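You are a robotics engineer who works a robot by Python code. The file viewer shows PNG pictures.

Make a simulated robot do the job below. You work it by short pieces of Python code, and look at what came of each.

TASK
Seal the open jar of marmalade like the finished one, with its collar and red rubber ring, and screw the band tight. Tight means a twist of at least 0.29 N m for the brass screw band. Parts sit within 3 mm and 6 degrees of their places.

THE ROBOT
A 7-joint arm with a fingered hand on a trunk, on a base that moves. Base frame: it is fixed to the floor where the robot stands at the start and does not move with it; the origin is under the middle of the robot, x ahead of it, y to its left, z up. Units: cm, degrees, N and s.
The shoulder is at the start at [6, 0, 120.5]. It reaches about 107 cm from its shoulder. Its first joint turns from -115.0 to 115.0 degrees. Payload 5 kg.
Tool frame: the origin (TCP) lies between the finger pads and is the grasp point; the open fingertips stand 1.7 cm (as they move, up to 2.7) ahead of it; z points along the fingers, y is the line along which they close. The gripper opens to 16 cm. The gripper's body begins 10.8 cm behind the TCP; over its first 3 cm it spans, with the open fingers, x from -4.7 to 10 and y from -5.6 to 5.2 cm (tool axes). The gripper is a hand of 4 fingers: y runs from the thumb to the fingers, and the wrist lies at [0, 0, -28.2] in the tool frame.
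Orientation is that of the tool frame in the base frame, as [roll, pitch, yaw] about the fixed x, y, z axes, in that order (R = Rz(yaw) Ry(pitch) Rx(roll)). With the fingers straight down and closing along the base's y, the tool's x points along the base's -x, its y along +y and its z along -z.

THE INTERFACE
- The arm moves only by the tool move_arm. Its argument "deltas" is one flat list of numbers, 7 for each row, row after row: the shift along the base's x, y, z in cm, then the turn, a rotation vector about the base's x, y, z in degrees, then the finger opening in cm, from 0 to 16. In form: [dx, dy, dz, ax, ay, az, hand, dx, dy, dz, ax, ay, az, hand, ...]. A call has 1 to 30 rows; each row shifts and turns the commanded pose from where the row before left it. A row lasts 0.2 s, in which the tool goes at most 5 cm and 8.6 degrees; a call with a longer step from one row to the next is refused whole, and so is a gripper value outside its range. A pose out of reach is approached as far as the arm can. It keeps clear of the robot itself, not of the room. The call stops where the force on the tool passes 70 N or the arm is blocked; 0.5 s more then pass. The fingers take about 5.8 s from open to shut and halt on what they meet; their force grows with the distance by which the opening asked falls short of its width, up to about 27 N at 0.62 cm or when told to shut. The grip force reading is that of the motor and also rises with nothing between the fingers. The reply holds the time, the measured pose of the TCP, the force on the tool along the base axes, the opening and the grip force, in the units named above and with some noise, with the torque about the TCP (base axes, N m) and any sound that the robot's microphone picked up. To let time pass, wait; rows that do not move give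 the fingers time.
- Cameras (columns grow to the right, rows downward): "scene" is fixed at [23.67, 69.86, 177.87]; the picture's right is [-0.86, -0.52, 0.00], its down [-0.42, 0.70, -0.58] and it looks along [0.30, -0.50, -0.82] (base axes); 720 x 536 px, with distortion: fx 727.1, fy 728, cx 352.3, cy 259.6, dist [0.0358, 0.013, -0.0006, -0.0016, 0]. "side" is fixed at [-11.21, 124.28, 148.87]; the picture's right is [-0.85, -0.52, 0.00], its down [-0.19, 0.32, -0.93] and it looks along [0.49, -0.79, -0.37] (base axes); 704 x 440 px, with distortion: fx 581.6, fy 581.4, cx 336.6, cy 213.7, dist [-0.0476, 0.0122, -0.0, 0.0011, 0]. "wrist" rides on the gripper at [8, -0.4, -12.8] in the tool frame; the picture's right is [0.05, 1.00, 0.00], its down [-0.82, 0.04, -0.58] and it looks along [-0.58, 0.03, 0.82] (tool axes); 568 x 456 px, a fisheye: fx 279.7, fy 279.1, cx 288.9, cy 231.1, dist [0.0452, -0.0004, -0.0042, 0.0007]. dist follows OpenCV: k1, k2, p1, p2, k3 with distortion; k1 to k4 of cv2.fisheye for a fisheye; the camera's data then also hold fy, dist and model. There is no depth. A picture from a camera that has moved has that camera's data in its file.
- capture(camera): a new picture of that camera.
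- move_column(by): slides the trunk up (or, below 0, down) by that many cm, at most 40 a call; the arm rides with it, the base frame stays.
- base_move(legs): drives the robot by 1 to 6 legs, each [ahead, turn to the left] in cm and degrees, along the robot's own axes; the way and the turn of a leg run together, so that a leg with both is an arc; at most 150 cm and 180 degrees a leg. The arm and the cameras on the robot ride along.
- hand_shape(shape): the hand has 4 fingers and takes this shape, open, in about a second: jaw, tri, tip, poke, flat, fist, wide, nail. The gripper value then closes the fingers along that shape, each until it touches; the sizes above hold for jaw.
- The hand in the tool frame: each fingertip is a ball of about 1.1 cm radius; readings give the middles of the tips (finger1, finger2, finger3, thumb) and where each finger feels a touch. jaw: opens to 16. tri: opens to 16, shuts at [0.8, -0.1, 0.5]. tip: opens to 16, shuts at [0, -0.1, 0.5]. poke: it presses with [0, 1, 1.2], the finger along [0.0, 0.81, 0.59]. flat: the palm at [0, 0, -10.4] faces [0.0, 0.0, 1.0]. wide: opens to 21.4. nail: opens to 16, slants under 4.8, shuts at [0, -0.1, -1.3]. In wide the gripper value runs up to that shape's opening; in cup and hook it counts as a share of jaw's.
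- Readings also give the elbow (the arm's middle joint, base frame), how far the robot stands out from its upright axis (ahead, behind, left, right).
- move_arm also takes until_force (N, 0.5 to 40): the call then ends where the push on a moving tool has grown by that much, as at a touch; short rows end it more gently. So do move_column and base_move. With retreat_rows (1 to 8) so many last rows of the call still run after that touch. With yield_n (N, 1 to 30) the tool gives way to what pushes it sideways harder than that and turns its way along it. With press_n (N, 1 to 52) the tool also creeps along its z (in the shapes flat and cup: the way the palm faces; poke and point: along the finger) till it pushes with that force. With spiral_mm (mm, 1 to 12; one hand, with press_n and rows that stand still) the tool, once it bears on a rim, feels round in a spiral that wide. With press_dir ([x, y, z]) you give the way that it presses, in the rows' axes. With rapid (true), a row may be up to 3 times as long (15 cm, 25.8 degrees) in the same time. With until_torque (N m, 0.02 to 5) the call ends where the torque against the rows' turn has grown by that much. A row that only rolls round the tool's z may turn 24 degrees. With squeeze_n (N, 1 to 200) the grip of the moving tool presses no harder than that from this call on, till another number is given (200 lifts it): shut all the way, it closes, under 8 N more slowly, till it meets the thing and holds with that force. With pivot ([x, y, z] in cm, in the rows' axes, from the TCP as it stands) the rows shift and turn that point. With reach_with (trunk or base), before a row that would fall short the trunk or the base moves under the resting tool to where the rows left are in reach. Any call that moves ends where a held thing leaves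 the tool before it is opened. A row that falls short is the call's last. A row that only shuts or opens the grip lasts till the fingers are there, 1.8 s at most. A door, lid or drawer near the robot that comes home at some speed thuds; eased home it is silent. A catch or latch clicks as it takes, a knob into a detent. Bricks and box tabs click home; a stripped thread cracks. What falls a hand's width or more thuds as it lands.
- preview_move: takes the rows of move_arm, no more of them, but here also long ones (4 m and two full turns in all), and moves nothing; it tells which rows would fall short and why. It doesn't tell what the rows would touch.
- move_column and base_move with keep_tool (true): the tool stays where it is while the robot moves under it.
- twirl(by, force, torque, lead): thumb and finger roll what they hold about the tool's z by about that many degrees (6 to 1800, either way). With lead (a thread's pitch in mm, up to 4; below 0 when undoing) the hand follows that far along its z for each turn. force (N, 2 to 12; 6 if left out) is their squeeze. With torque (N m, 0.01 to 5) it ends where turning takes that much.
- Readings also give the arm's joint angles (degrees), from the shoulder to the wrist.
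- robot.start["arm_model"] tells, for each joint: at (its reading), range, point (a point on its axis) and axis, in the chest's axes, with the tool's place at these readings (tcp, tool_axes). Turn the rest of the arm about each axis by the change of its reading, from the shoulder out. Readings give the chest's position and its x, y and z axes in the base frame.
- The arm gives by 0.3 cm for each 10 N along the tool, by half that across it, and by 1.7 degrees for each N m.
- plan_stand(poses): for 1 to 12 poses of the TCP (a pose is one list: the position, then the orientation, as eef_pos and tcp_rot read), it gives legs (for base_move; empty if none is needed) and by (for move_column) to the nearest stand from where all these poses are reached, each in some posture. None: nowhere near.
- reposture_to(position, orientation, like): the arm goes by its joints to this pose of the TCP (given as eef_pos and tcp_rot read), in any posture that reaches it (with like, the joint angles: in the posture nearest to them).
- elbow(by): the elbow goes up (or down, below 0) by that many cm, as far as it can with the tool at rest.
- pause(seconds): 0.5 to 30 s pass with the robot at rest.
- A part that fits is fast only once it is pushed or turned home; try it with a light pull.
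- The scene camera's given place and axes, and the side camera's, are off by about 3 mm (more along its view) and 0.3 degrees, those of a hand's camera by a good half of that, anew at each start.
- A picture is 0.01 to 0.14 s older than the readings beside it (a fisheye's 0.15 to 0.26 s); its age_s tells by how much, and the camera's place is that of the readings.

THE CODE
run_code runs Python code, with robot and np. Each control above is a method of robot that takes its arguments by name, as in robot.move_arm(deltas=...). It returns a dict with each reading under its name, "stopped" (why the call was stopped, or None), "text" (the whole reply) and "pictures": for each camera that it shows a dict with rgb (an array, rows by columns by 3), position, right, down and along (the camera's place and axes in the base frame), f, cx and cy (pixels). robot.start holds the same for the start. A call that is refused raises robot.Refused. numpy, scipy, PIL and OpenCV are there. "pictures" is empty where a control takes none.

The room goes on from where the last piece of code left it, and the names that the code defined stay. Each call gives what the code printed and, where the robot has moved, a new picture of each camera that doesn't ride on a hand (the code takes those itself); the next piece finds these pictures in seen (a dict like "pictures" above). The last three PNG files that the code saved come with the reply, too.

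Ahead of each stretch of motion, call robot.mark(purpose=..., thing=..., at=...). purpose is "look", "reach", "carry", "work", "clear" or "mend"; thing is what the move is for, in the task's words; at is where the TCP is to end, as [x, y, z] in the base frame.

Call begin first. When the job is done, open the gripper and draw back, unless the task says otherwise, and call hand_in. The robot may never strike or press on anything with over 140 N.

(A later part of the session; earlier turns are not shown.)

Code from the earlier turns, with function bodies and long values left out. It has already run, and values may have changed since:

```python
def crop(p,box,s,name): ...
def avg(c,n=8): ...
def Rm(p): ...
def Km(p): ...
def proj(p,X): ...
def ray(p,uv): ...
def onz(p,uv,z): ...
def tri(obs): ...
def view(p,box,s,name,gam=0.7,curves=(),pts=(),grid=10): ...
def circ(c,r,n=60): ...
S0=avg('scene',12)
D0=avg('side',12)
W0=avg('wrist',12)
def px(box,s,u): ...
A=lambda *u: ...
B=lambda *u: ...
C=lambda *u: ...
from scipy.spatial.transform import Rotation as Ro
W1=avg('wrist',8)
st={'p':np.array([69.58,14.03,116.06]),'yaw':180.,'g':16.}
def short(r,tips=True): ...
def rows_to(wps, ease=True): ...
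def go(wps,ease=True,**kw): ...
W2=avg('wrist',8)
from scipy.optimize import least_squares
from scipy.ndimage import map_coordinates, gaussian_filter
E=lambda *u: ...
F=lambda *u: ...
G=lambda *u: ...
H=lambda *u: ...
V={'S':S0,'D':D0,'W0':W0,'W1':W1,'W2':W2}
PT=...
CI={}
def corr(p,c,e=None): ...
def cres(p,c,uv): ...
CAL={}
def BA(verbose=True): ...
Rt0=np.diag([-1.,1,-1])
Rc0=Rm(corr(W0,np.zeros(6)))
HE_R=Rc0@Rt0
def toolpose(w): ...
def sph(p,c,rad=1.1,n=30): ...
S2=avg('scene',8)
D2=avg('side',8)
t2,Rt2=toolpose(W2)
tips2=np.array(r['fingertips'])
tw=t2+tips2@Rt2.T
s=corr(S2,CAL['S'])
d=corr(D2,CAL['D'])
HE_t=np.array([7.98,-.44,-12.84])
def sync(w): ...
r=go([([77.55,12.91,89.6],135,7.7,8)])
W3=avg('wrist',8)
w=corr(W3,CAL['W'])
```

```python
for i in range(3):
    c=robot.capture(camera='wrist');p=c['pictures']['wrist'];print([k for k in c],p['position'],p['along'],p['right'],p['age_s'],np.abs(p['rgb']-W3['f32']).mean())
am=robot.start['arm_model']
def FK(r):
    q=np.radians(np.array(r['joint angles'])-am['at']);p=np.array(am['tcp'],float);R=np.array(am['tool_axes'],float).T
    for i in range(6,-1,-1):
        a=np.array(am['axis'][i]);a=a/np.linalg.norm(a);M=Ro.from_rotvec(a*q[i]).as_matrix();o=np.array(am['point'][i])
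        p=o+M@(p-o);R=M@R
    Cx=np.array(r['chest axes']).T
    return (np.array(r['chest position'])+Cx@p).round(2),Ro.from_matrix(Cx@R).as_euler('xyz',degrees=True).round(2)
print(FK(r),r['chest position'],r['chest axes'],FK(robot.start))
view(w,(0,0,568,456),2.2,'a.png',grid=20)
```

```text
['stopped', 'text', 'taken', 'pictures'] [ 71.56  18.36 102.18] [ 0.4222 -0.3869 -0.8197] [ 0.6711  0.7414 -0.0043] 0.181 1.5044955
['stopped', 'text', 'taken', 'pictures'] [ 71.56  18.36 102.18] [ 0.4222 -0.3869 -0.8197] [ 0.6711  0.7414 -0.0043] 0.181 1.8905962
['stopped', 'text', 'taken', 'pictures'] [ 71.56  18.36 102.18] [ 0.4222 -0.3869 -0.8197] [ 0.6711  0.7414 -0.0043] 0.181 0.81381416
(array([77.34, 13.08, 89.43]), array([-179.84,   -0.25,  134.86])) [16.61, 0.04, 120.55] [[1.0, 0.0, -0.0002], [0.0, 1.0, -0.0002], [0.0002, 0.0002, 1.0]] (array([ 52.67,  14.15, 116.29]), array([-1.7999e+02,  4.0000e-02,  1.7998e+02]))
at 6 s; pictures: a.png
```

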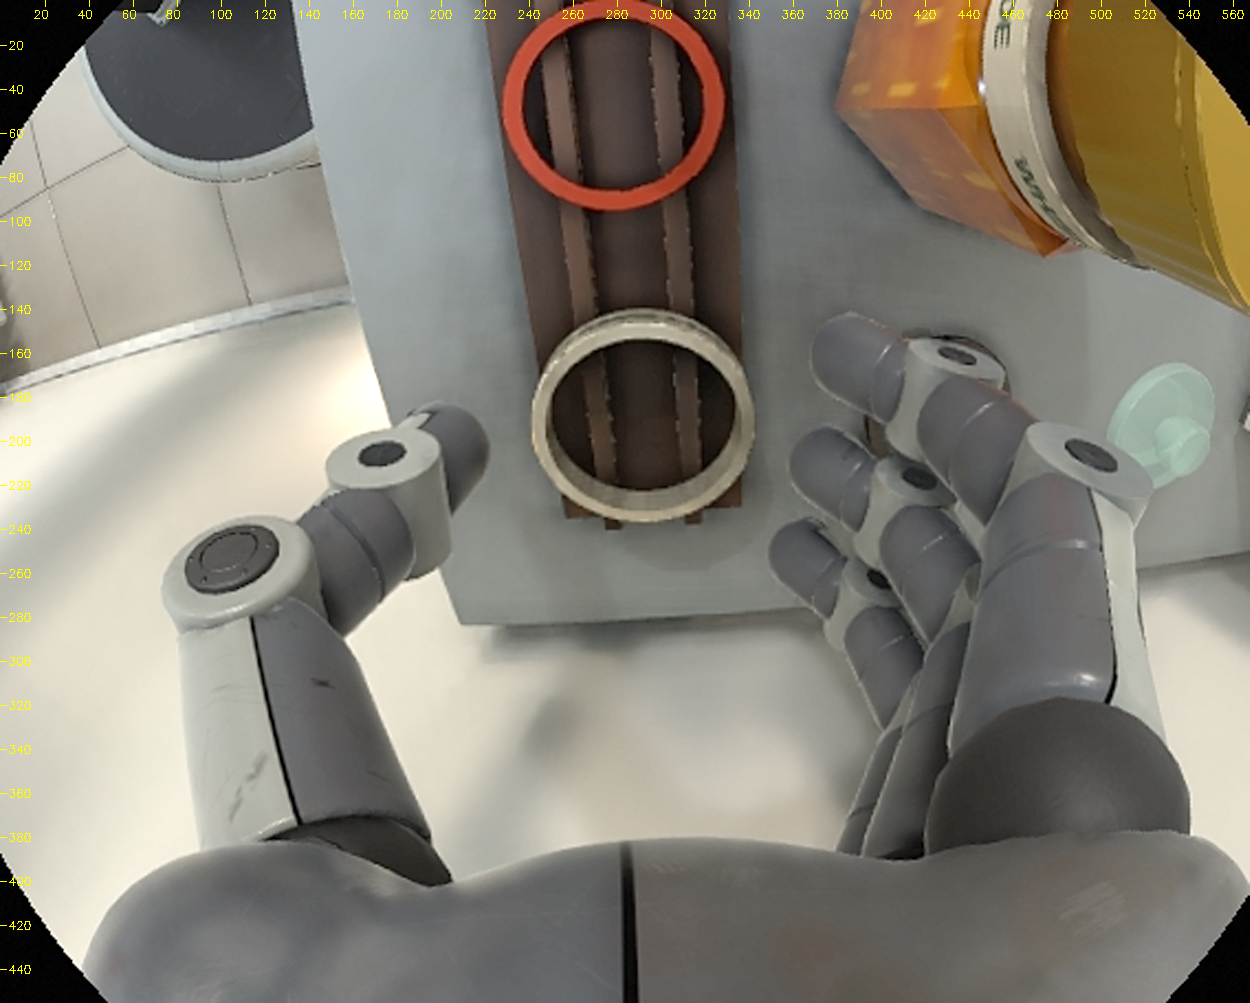

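```python
def lum(a): return a.mean(2)
def redness(a): return a[...,0]-0.5*(a[...,1]+a[...,2])
def yellow(a): return 0.5*(a[...,0]+a[...,1])-a[...,2]
def green(a): return a[...,1]-a[...,0]
def edges(p,c,ch,sign,rng=2.5,arc=None,n=72,thr=0.3):
    # sign=-1: channel falls outward ; arc=(centre angle deg rel. to direction toward camera, half width)
    I=gaussian_filter(ch(p['f32']),0.6)
    t=np.linspace(0,2*np.pi,n,endpoint=False)
    if arc is not None:
        a0=np.arctan2(p['position'][1]-c[1],p['position'][0]-c[0])
        arcs=arc if isinstance(arc,list) else [arc]
        m=np.zeros(n,bool)
        for a,h in arcs: m|=np.abs((t-a0-np.radians(a)+np.pi)%(2*np.pi)-np.pi)<=np.radians(h)
        t=t[m]
    f=lambda t,r:proj(p,np.c_[c[0]+r*np.cos(t),c[1]+r*np.sin(t),np.full(len(t),c[2])])
    a=f(t,c[3]);T=f(t+.01,c[3])-a;N=np.c_[T[:,1],-T[:,0]];N/=np.linalg.norm(N,axis=1,keepdims=True)
    N*=np.sign(np.sum(N*(f(t,c[3]+.05)-a),1))[:,None]
    s=np.arange(-rng,rng+.01,.1);out=[];g=[]
    for ai,Ni in zip(a,N):
        q=ai+s[:,None]*Ni
        if q.min()<2 or q[:,0].max()>I.shape[1]-3 or q[:,1].max()>I.shape[0]-3: continue
        x0,y0=np.maximum((q.min(0)-5).astype(int),0);sub=I[y0:y0+int(2*rng)+14,x0:x0+int(2*rng)+14]
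        v=map_coordinates(sub,[q[:,1]-y0,q[:,0]-x0],order=3,mode='nearest');d=sign*np.gradient(v);k=d.argmax()
        if 0<k<len(s)-1: out.append(q[k]);g.append(d[k])
    out=np.array(out);g=np.array(g);return out[g>thr*np.median(g)]
def fitc(p,c,uv,free=(0,1,3)):
    c=np.array(c,float);free=list(free)
    def f(x):
        d=c.copy();d[free]=x;return cres(p,d,uv)
    s=least_squares(f,c[free],loss='soft_l1',f_scale=.3);c[free]=s.x;return c,s.fun
def grab(p,c,ch,sign,arc=None,rng=2.5,free=(0,1,3)):
    uv=edges(p,c,ch,sign,rng,arc);c2,e=fitc(p,c,uv,free);uv=edges(p,c2,ch,sign,1.3,arc);c2,e=fitc(p,c2,uv,free)
    k=np.abs(e)<max(.4,2.5*np.median(np.abs(e))*1.48);print('  ',c2.round(2),k.sum(),'rms',np.sqrt(np.mean(e[k]**2)).round(2));return uv[k]
J=lambda *u:px((170,30),4.5,u)
V['W3']=W3
PT['rackC']['W3']=J(392,926);PT['rackD']['W3']=J(752,901);PT['rail1']['W3']=J(489,949);PT['rail2']['W3']=J(654,937);PT['collar']['W3']=J(550,733)
PT['collar'].pop('W3');
import inspect
src_sig=None
def BA(verbose=True):
    wn=[k for k in V if k[0]=='W'];pn=list(PT);cn=list(CI)
    x0=np.r_[np.zeros(18+6*len(wn)),np.ravel([tri([(V[v],np.array(u)) for v,u in PT[k].items()])[0] for k in pn]),np.ravel([CI[k]['init'] for k in cn])]
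    def cams(x):
        o={'S':corr(V['S'],x[:6]),'D':corr(V['D'],x[6:12])}
        for i,k in enumerate(wn): o[k]=corr(V[k],x[12:18],x[18+6*i:24+6*i])
        return o
    n0=18+6*len(wn);n1=n0+3*len(pn)
    sig=np.r_[[.3,.3,.5,.3,.3,.3]*2,[.15,.15,.2,.17,.17,.17],np.ravel([[.08,.08,.08,.06,.06,.06] if k!='W1' else [.15,.15,.15,.12,.12,.12] for k in wn])]
    def res(x):
        cs=cams(x);r=[x[:n0]/sig]
        for i,k in enumerate(pn):
            for v,u in PT[k].items(): r.append((proj(cs[v],x[n0+3*i:n0+3*i+3])[0]-u)/0.45)
        for i,k in enumerate(cn):
            for v,u in CI[k]['obs'].items(): r.append(cres(cs[v],x[n1+4*i:n1+4*i+4],u)/0.3*np.sqrt(5/len(u)))
        for f in EXTRA: r.append(f(x))
        return np.concatenate(r)
    s=least_squares(res,x0,loss='soft_l1',f_scale=2.,max_nfev=25);x=s.x
    sd=np.sqrt(np.diag(np.linalg.inv(s.jac.T@s.jac)))
    CAL.update(S=x[:6],D=x[6:12],W=x[12:18],cams=cams(x),e={k:x[18+6*i:24+6*i] for i,k in enumerate(wn)},pts={k:x[n0+3*i:n0+3*i+3] for i,k in enumerate(pn)},circ={k:x[n1+4*i:n1+4*i+4] for i,k in enumerate(cn)})
    print('cost',s.cost,len(s.fun));print('S',x[:6].round(2),'D',x[6:12].round(2),'W',x[12:18].round(2),sd[12:18].round(2))
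    for k in wn: print(k,CAL['e'][k].round(2),'tool',toolpose(corr(V[k],CAL['e'][k]))[0].round(2))
    for i,k in enumerate(pn):
        if verbose: print(k,CAL['pts'][k].round(2),sd[n0+3*i:n0+3*i+3].round(2),{v:tuple((proj(CAL['cams'][v],CAL['pts'][k])[0]-u).round(1).tolist()) for v,u in PT[k].items()})
    for i,k in enumerate(cn):
        print(k,CAL['circ'][k].round(2),sd[n1+4*i:n1+4*i+4].round(2),{v:round(float(np.sqrt(np.mean(cres(CAL['cams'][v],CAL['circ'][k],u)**2))),2) for v,u in CI[k]['obs'].items()})
EXTRA=[]
cs=dict(CAL['cams']);cs['W3']=w
CI={'redO':dict(init=[70.88,17.98,86.57,2.6],obs={}),'redI':dict(init=[70.88,17.98,86.57,2.1],obs={}),
'finO':dict(init=[75.91,25.58,96.94,3.0],obs={}),'colO':dict(init=[77.55,12.91,87.4,3.05],obs={})}
for v in ['S','W0','W1','W2','W3']:
    o=np.array([-.2,.2,0,0]) if v=='W3' else 0
    print(v)
    CI['redO']['obs'][v]=grab(cs[v],np.array(CI['redO']['init'])+o,lambda a:a[...,0],-1)
    CI['redI']['obs'][v]=grab(cs[v],np.array(CI['redI']['init'])+o,lambda a:a[...,0],1)
    CI['colO']['obs'][v]=grab(cs[v],np.array(CI['colO']['init'])+o*.7,lum,-1,rng=1.6)
    if v!='W3': CI['finO']['obs'][v]=grab(cs[v],CI['finO']['init'],lambda a:a[...,0],-1)
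BA()
```

```text
S
   [70.97 17.9  86.57  2.61] 62 rms 0.15
   [70.96 17.89 86.57  2.12] 69 rms 0.14
   [77.63 12.85 87.4   3.09] 63 rms 0.15
   [75.93 25.59 96.94  2.98] 71 rms 0.15
W0
   [70.9  17.95 86.57  2.65] 67 rms 0.26
   [70.9  17.97 86.57  2.09] 72 rms 0.22
   [77.65 12.86 87.4   3.13] 71 rms 0.17
   [75.92 25.67 96.94  3.03] 56 rms 0.3
W1
   [70.91 17.96 86.57  2.61] 71 rms 0.15
   [70.92 17.96 86.57  2.13] 71 rms 0.14
   [77.63 12.86 87.4   3.1 ] 62 rms 0.2
   [75.94 25.6  96.94  3.01] 70 rms 0.39
W2
   [70.88 17.99 86.57  2.6 ] 70 rms 0.14
   [70.88 18.   86.57  2.15] 72 rms 0.13
   [77.58 12.86 87.4   3.09] 62 rms 0.25
   [75.93 25.63 96.94  2.97] 57 rms 0.23
W3
   [70.74 18.15 86.57  2.57] 59 rms 0.18
   [70.74 18.14 86.57  2.13] 65 rms 0.16
   [77.39 13.11 87.4   3.05] 62 rms 0.26
cost 68.09923735057335 1422
S [ 0.07  0.18 -0.74  0.12 -0.27  0.27] D [-0.18  0.07 -0.11  0.15  0.19 -0.12] W [-0.06  0.1   0.14  0.01 -0.04  0.07] [0.12 0.13 0.17 0.11 0.1  0.13]
W0 [-0.01  0.12  0.05  0.04  0.02 -0.03] tool [ 52.69  14.   116.13]
W1 [ 0.1  -0.41 -0.38 -0.09  0.02 -0.09] tool [ 69.07  13.97 115.98]
W2 [-0.01 -0.11  0.04 -0.02 -0.06  0.1 ] tool [ 76.9   13.05 100.62]
W3 [-0.02  0.11  0.    0.01  0.02 -0.02] tool [77.47 12.94 89.37]
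rackA [69.31 23.01 85.17] [0.13 0.14 0.23] {'S': (-0.2, 0.1), 'W0': (0.2, 0.3), 'W1': (0.5, -0.2), 'W2': (-0.4, 0.3)}
rackB [65.71 18.24 85.22] [0.12 0.14 0.25] {'W0': (0.2, 0.1), 'W1': (0.1, -0.3), 'W2': (-0.0, 0.2)}
rackC [79.05  8.11 85.31] [0.14 0.14 0.25] {'S': (-0.1, -0.4), 'W0': (-0.1, -0.0), 'W1': (-0.1, 0.2), 'W2': (0.2, -0.1), 'W3': (-0.1, -0.2)}
rackD [82.63 12.87 85.31] [0.17 0.14 0.28] {'S': (-0.5, -0.6), 'W1': (-0.1, 0.4), 'W2': (0.1, -0.3), 'W3': (-0.3, -0.3)}
rail1 [79.99  9.51 86.26] [0.14 0.14 0.25] {'W0': (-0.4, 0.6), 'W1': (-0.3, -0.2), 'W2': (0.4, -0.3), 'S': (0.1, -0.3), 'W3': (-0.0, -0.2)}
rail2 [81.61 11.55 86.18] [0.16 0.15 0.27] {'W1': (-0.3, 0.1), 'W2': (0.3, -0.3), 'S': (-0.1, -0.1), 'W3': (-0.2, 0.0)}
rail3 [66.77 19.55 86.18] [0.12 0.14 0.25] {'W0': (0.0, -0.2), 'W1': (0.3, 0.2), 'W2': (-0.2, 0.1)}
rail4 [68.32 21.66 85.85] [0.13 0.14 0.27] {'W0': (-0.6, 0.4), 'W1': (0.2, -1.1), 'W2': (0.3, 0.1)}
poster [94.75 32.13 84.72] [0.49 0.29 0.57] {'W2': (0.1, -0.5), 'W1': (-0.5, 0.7), 'W0': (-0.2, -0.1)}
screw [58.62 27.27 87.32] [0.13 0.15 0.24] {'S': (-0.2, -0.1), 'W0': (0.0, -0.2)}
red [70.82 18.07 86.42] [0.12 0.14 0.24] {'S': (-0.1, 0.4), 'W0': (0.0, 0.4), 'W1': (0.1, 0.1), 'W2': (-0.3, 0.0)}
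collar [77.52 13.   87.23] [0.14 0.14 0.24] {'S': (-0.1, -0.1), 'W0': (0.1, -0.1), 'D': (0.6, 0.1), 'W1': (0.0, 0.3), 'W2': (0.0, -0.0)}
fin [75.89 25.68 96.77] [0.13 0.14 0.21] {'S': (0.1, -0.2), 'W0': (-0.0, -0.1), 'D': (-0.1, 0.2), 'W1': (0.1, -0.1), 'W2': (0.1, 0.1)}
jar [61.81 24.91 95.63] [0.12 0.14 0.21] {'S': (-0.1, -0.1), 'W0': (0.5, -0.3), 'D': (-0.2, -0.2), 'W1': (-0.4, 0.0)}
band [38.35 38.41 87.27] [0.14 0.18 0.22] {'S': (0.0, -0.1), 'D': (-0.1, 0.1), 'W0': (0.0, -0.0)}
lid [90.49 27.37 85.79] [0.17 0.15 0.24] {'S': (0.2, 0.3), 'D': (-0.1, -0.2), 'W1': (-0.2, 0.2), 'W2': (0.0, -0.0)}
knob [90.47 27.29 87.58] [0.17 0.15 0.24] {'S': (0.0, -0.0), 'D': (-0.0, 0.0), 'W2': (-0.0, -0.0)}
redO [70.82 18.06 86.49  2.6 ] [0.12 0.13 0.21 0.01] {'S': 0.21, 'W0': 0.35, 'W1': 0.17, 'W2': 0.15, 'W3': 0.21}
redI [70.83 18.06 86.53  2.14] [0.12 0.13 0.21 0.01] {'S': 0.16, 'W0': 0.4, 'W1': 0.18, 'W2': 0.18, 'W3': 0.2}
finO [75.9  25.72 96.79  2.99] [0.12 0.14 0.2  0.01] {'S': 0.18, 'W0': 0.35, 'W1': 0.41, 'W2': 0.26}
colO [77.56 12.96 87.24  3.09] [0.13 0.13 0.22 0.01] {'S': 0.15, 'W0': 0.25, 'W1': 0.24, 'W2': 0.26, 'W3': 0.28}
at 6 s; pictures: none, as the robot has not moved
```

```python
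st['p']=np.array([77.47,12.94,89.37])
r=go([([77.55,12.97,87.33],135,7.0,4),([77.55,12.97,87.33],135,5.6,1),([77.55,12.97,87.33],135,5.6,2)],squeeze_n=8)
W4=avg('wrist',8);t4,R4=sync(W4)
w=corr(W4,CAL['W'])
view(w,(170,100,430,300),4.5,'a.png',curves=[circ([77.55,12.97,87.24],3.07),circ([77.55,12.97,87.24],2.65),circ([77.55,12.97,86.24],2.65)],grid=20)
```

```text
clock: 9.2
eef_pos: [77.59, 13.1, 87.35]
tcp_rot: [-179.8, -0.3, 134.8]
contact_force: [0.1, -0.1, 0.2]
mean force: [-0.24, -0.04, 0.02]
ft_torque: [0.03, 0.0, 0.02]
finger_gap: 5.5
grip_force: 1.2
fingertips: [[2.98, 3.64, 0.56], [-0.03, 4.14, 0.73], [-3.03, 3.74, 0.62], [0.0, -3.95, 0.43]]
touch: [-, [-0.04, 3.16, 0.6], -, [-0.07, -2.81, 0.49]]
joint angles: [-7.5, 45.3, 7.7, 98.9, -20.1, 42.5, -35.6]
joints allow a turn about the tool's z of: [290.0, -160.0]
tool [77.54 12.95 87.43] [-1.7984e+02 -1.0000e-02  1.3488e+02]
at 9 s; pictures: scene, side, a.png
```

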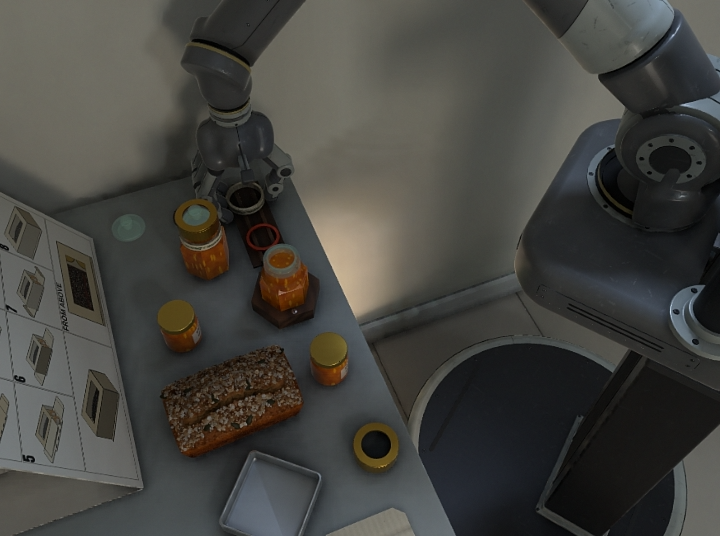

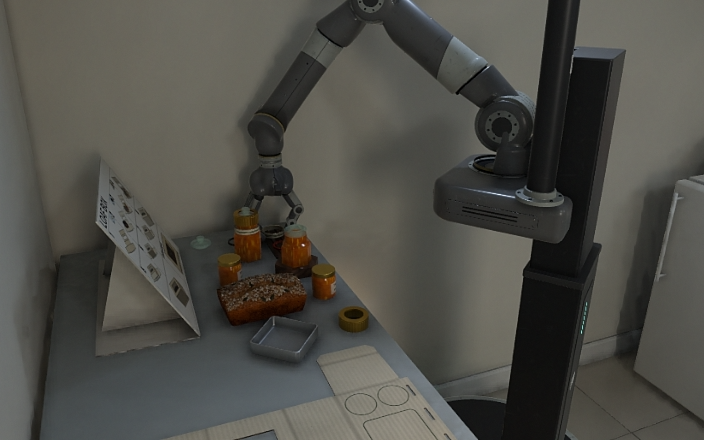

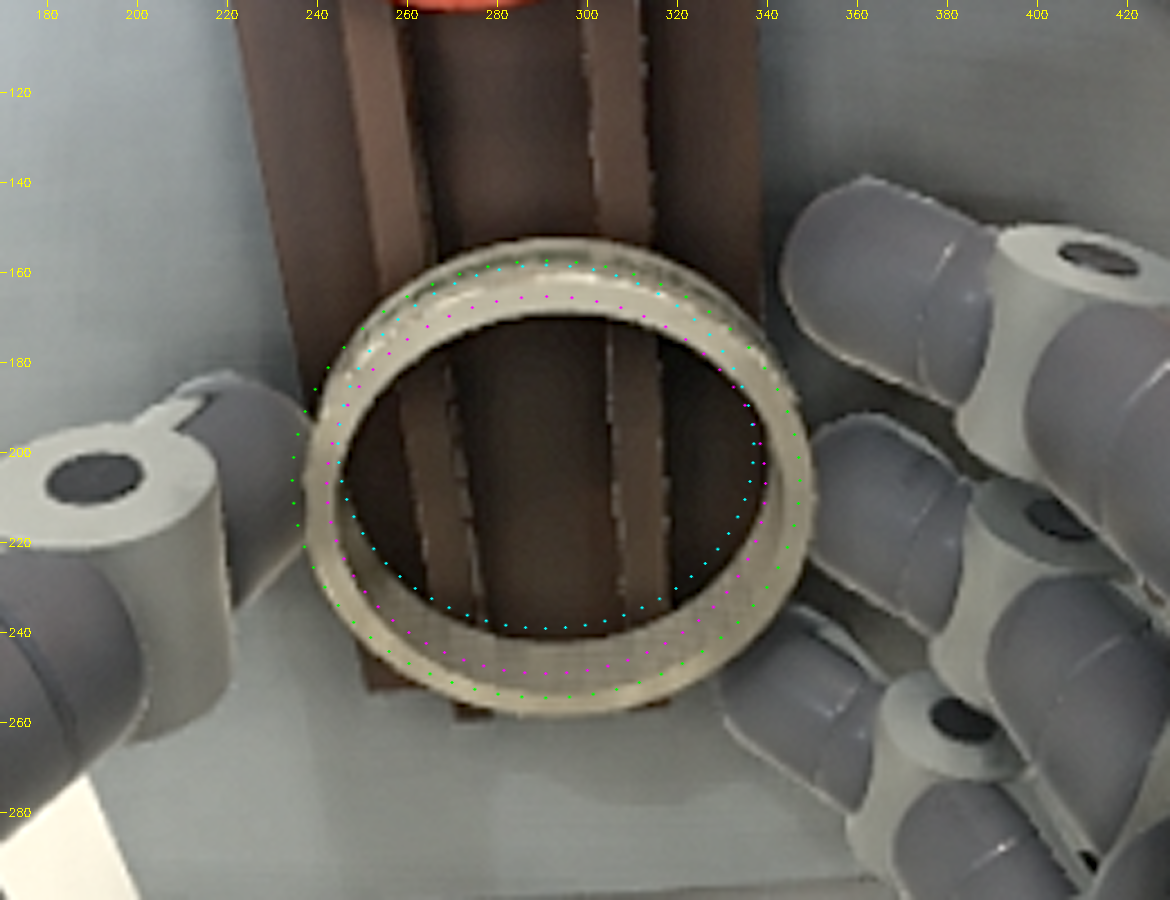

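```python
robot.mark(purpose='carry',thing='collar',at=[61.8,24.9,93.5])
r=go([([77.55,12.97,87.33],135,5.0,1)],squeeze_n=8)
if r['grip_force']>2.5:
    r=go([([77.3,13.0,99.5],135,5.0,7)])
W5=avg('wrist',8);t5,R5=toolpose(W5)
view(W5,(170,100,430,300),4.5,'a.png',grid=20)
```

```text
clock: 9.9
eef_pos: [77.66, 13.11, 87.33]
tcp_rot: [-180.0, -0.2, 135.0]
contact_force: [0.3, 1.0, 2.3]
ft_torque: [0.03, -0.06, 0.08]
finger_gap: 5.16
grip_force: 8.1
fingertips: [[2.98, 3.38, 0.6], [-0.04, 4.1, 0.59], [-2.92, 3.53, 0.63], [0.1, -3.81, 0.48]]
touch: [-, [-0.01, 3.21, 0.64], [-3.67, 3.4, 1.83], [-0.11, -2.83, 0.41]]
joint angles: [-7.4, 45.5, 7.7, 98.8, -20.1, 42.5, -35.8]
joints allow a turn about the tool's z of: [290.0, -160.0]
clock: 11.8
eef_pos: [77.23, 13.13, 99.67]
tcp_rot: [-180.0, -0.2, 134.9]
contact_force: [1.2, 0.1, -0.9]
ft_torque: [0.0, 0.0, 0.01]
finger_gap: 5.09
grip_force: 3.8
fingertips: [[2.98, 3.38, 0.6], [-0.04, 4.09, 0.67], [-3.01, 3.33, 0.56], [-0.03, -3.88, 0.52]]
touch: [-, [0.03, 3.21, 0.74], -, [-0.13, -2.8, 0.44]]
joint angles: [-6.4, 33.0, 9.3, 98.8, -21.8, 57.1, -41.6]
joints allow a turn about the tool's z of: [310.0, -150.0]
at 12 s; pictures: scene, side, a.png
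```

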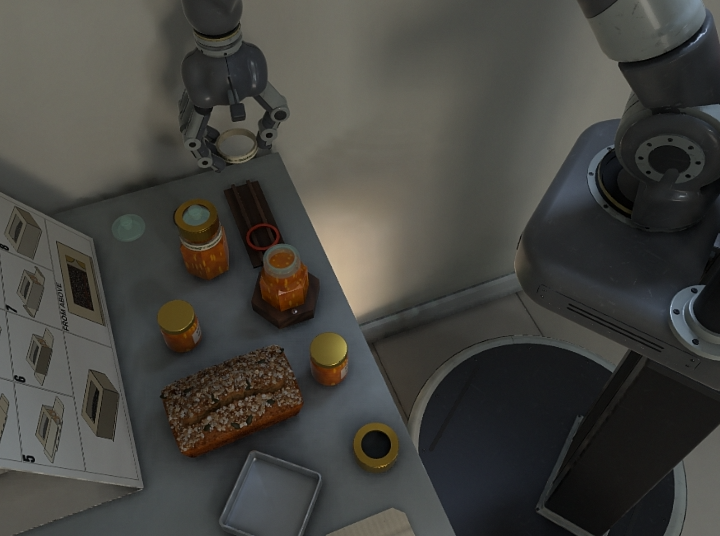

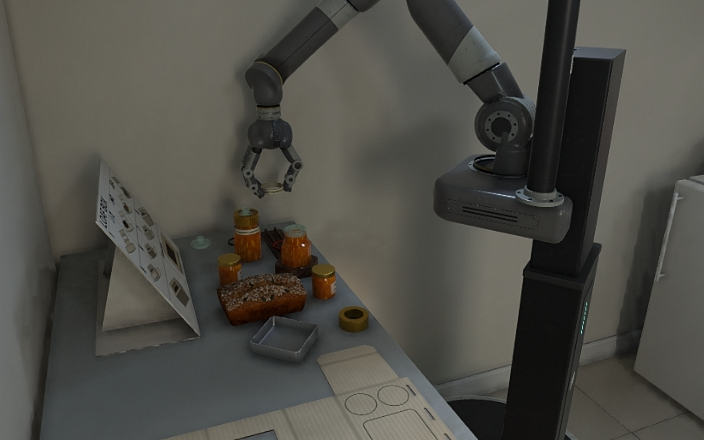

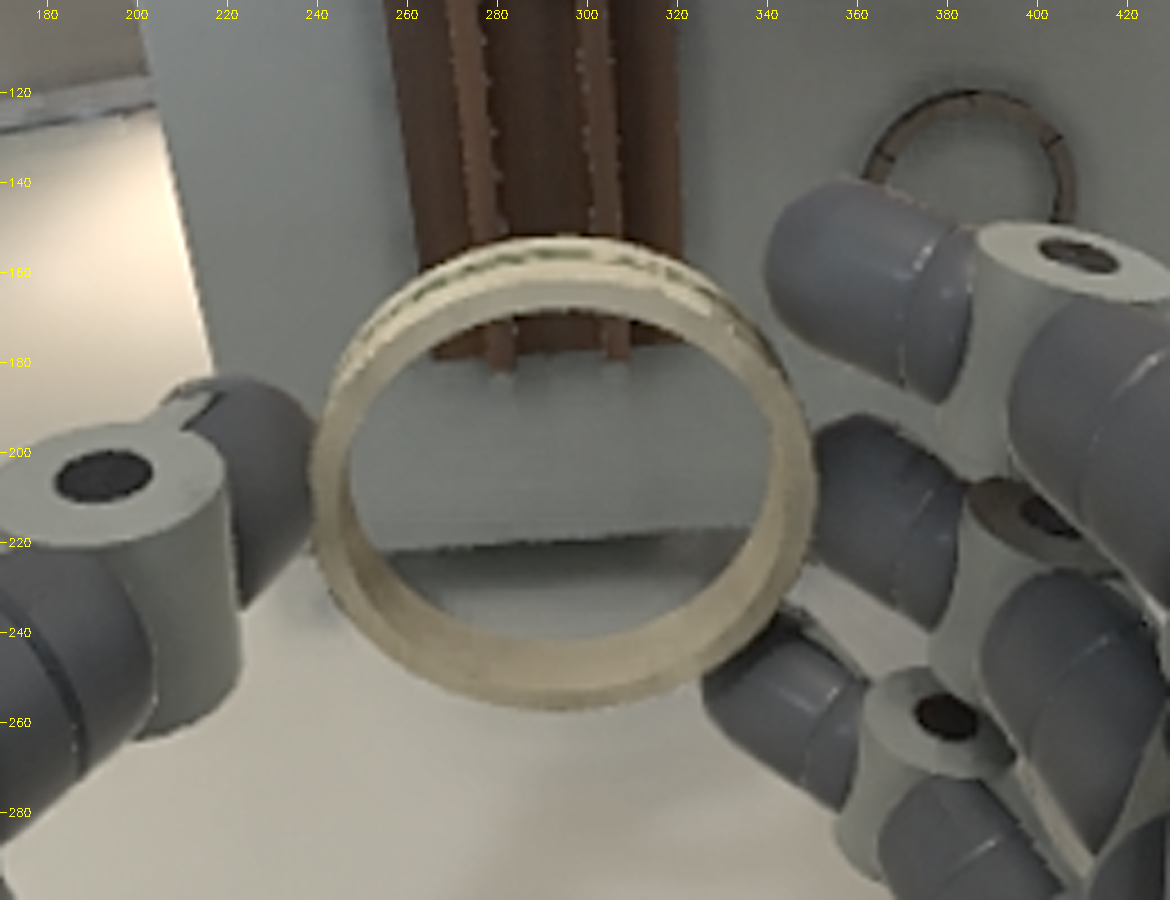

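```python
def go_path(pts,yaws,gaps,n,**kw):
    # smooth Bezier from the present pose through control points
    from math import comb
    Pp=np.array([st['p']]+[np.array(p,float) for p in pts]);m=len(Pp)-1
    tt=np.linspace(0,1,400);Bz=np.array([comb(m,i)*tt**i*(1-tt)**(m-i) for i in range(m+1)]).T
    X=Bz@Pp;Y=Bz@np.r_[st['yaw'],yaws];Gp=Bz@np.r_[st['g'],gaps]
    L=np.r_[0,np.cumsum(np.sqrt((np.linalg.norm(np.diff(X,axis=0),axis=1)/3.5)**2+(np.diff(Y)/8.6)**2))]
    t=np.linspace(0,1,n+1);s=(0.6*t+0.4*(3*t**2-2*t**3))*L[-1]
    Xs=np.c_[[np.interp(s,L,X[:,i]) for i in range(3)]].T;Ys=np.interp(s,L,Y);Gs=np.interp(s,L,Gp)
    rows=np.c_[np.diff(Xs,axis=0),np.zeros((n,2)),np.diff(Ys),Gs[1:]]
    if kw.pop('dry',False): print(np.c_[Xs,Ys,Gs].round(1),np.linalg.norm(rows[:,:3],axis=1).max(),np.abs(rows[:,5]).max());return rows
    r=robot.move_arm(deltas=[float(x) for x in rows.ravel()],**kw)
    st.update(p=Xs[-1],yaw=Ys[-1],g=Gs[-1]);short(r);return r
r=go_path([[70,17,101.2],[61.8,24.9,99.9]],[128,114],[5,5],9)
W6=avg('wrist',8);t6,R6=toolpose(W6);print(t6)
w=corr(W6,CAL['W'])
view(w,(190,90,400,280),5.5,'a.png',grid=20,curves=[circ([61.81,24.91,95.8],2.5)])
D6=avg('side',8);view(D6,(255,180,335,275),10,'b.png')
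```

```text
clock: 14.1
eef_pos: [61.74, 24.95, 99.72]
tcp_rot: [-179.9, -0.3, 114.3]
contact_force: [-0.3, -0.7, -0.2]
ft_torque: [0.03, -0.03, 0.02]
finger_gap: 5.11
grip_force: 5.0
fingertips: [[2.98, 3.38, 0.6], [-0.01, 4.05, 0.71], [-3.01, 3.33, 0.56], [-0.05, -3.85, 0.43]]
touch: [-, [-0.04, 3.24, 0.73], -, [-0.13, -2.74, 0.38]]
joint angles: [-24.8, 21.3, 8.7, 118.3, -16.8, 47.4, -0.3]
joints allow a turn about the tool's z of: [290.0, -200.0]
[61.69284849 24.82809624 99.82035629]
at 14 s; pictures: scene, side, a.png, b.png
```

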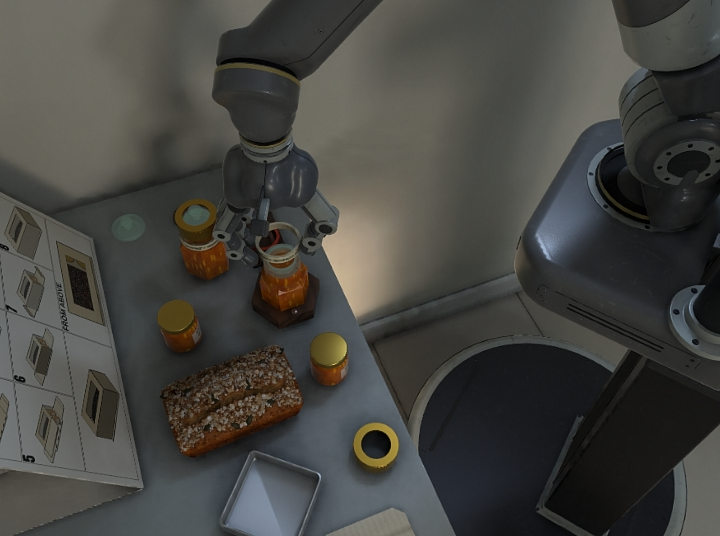

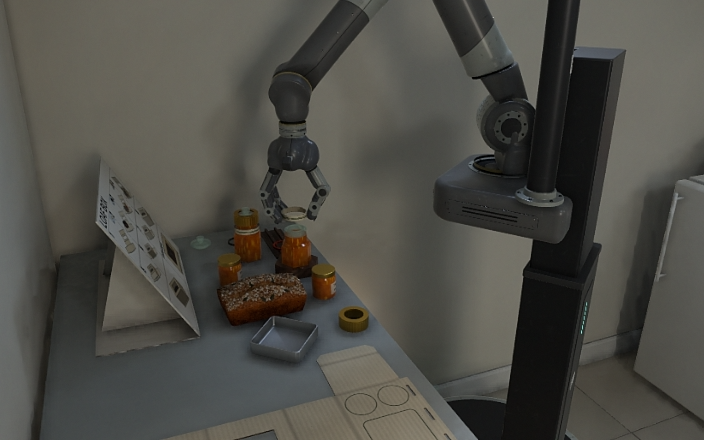

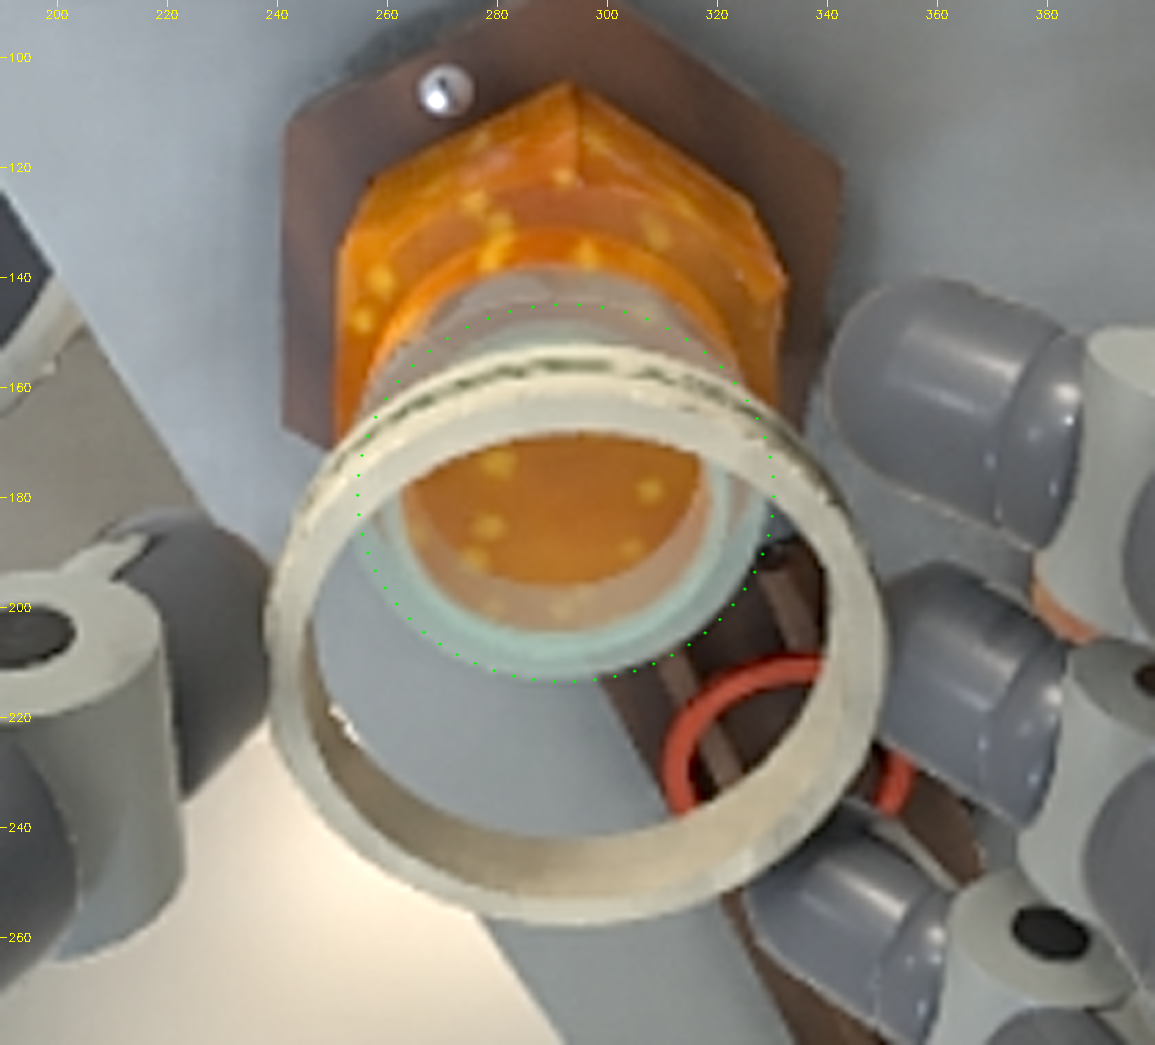

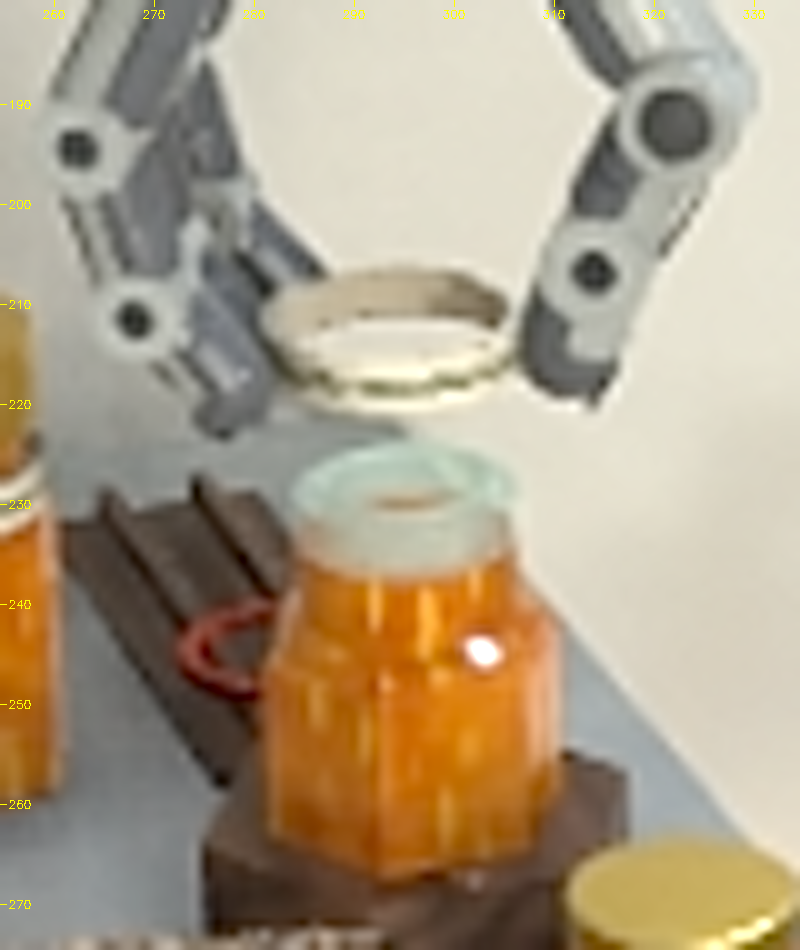

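```python
K=lambda *u:px((190,90),5.5,u)
V['W6']=W6
PT['screw']['W6']=K(445,91)
PT['h174']={'S':A(1040,985),'W0':C(697,75),'W1':H(592,105),'W6':K(286,128)}
PT['h174'].pop('W0')
PT['h234']={'S':A(1079,768),'W1':H(166,217),'W6':K(282,428)}
PT['h54']={'S':A(606,921),'W6':K(843,170),'W0':C(840,200)}
PT['peelA']={'S':A(779,599),'W1':H(659,646),'W6':K(631,548)}
for k in ['h174','h234','h54','peelA']: print(k,tri([((CAL['cams'][v] if v!='W6' else w),u) for v,u in PT[k].items()]))
PT.pop('peelA')
S6=avg('scene',8);s=corr(S6,CAL['S'])
view(s,(240,210,325,315),11,'a.png')
view(w,(240,125,345,225),11,'b.png',gam=1.2)
view(w,(0,0,568,456),2.2,'c.png',grid=20)
```

```text
h174 (array([56.45, 25.58, 87.11]), [array([-0.3, -0.5]), array([-0.5, -0.4]), array([ 0.3, -1.1])])
h234 (array([58.66, 20.41, 86.84]), [array([ 0.6, -0.2]), array([ 0.2, -0.5]), array([1.5, 0.1])])
h54 (array([62.85, 29.63, 88.34]), [array([9., 5.]), array([-14.9, -14.3]), array([-3. , 19.1])])
peelA (array([62.95, 24.67, 95.26]), [array([-0.5, -0.9]), array([-0.6, -1.2]), array([ 1.1, -1.7])])
at 14 s; pictures: a.png, b.png, c.png
```

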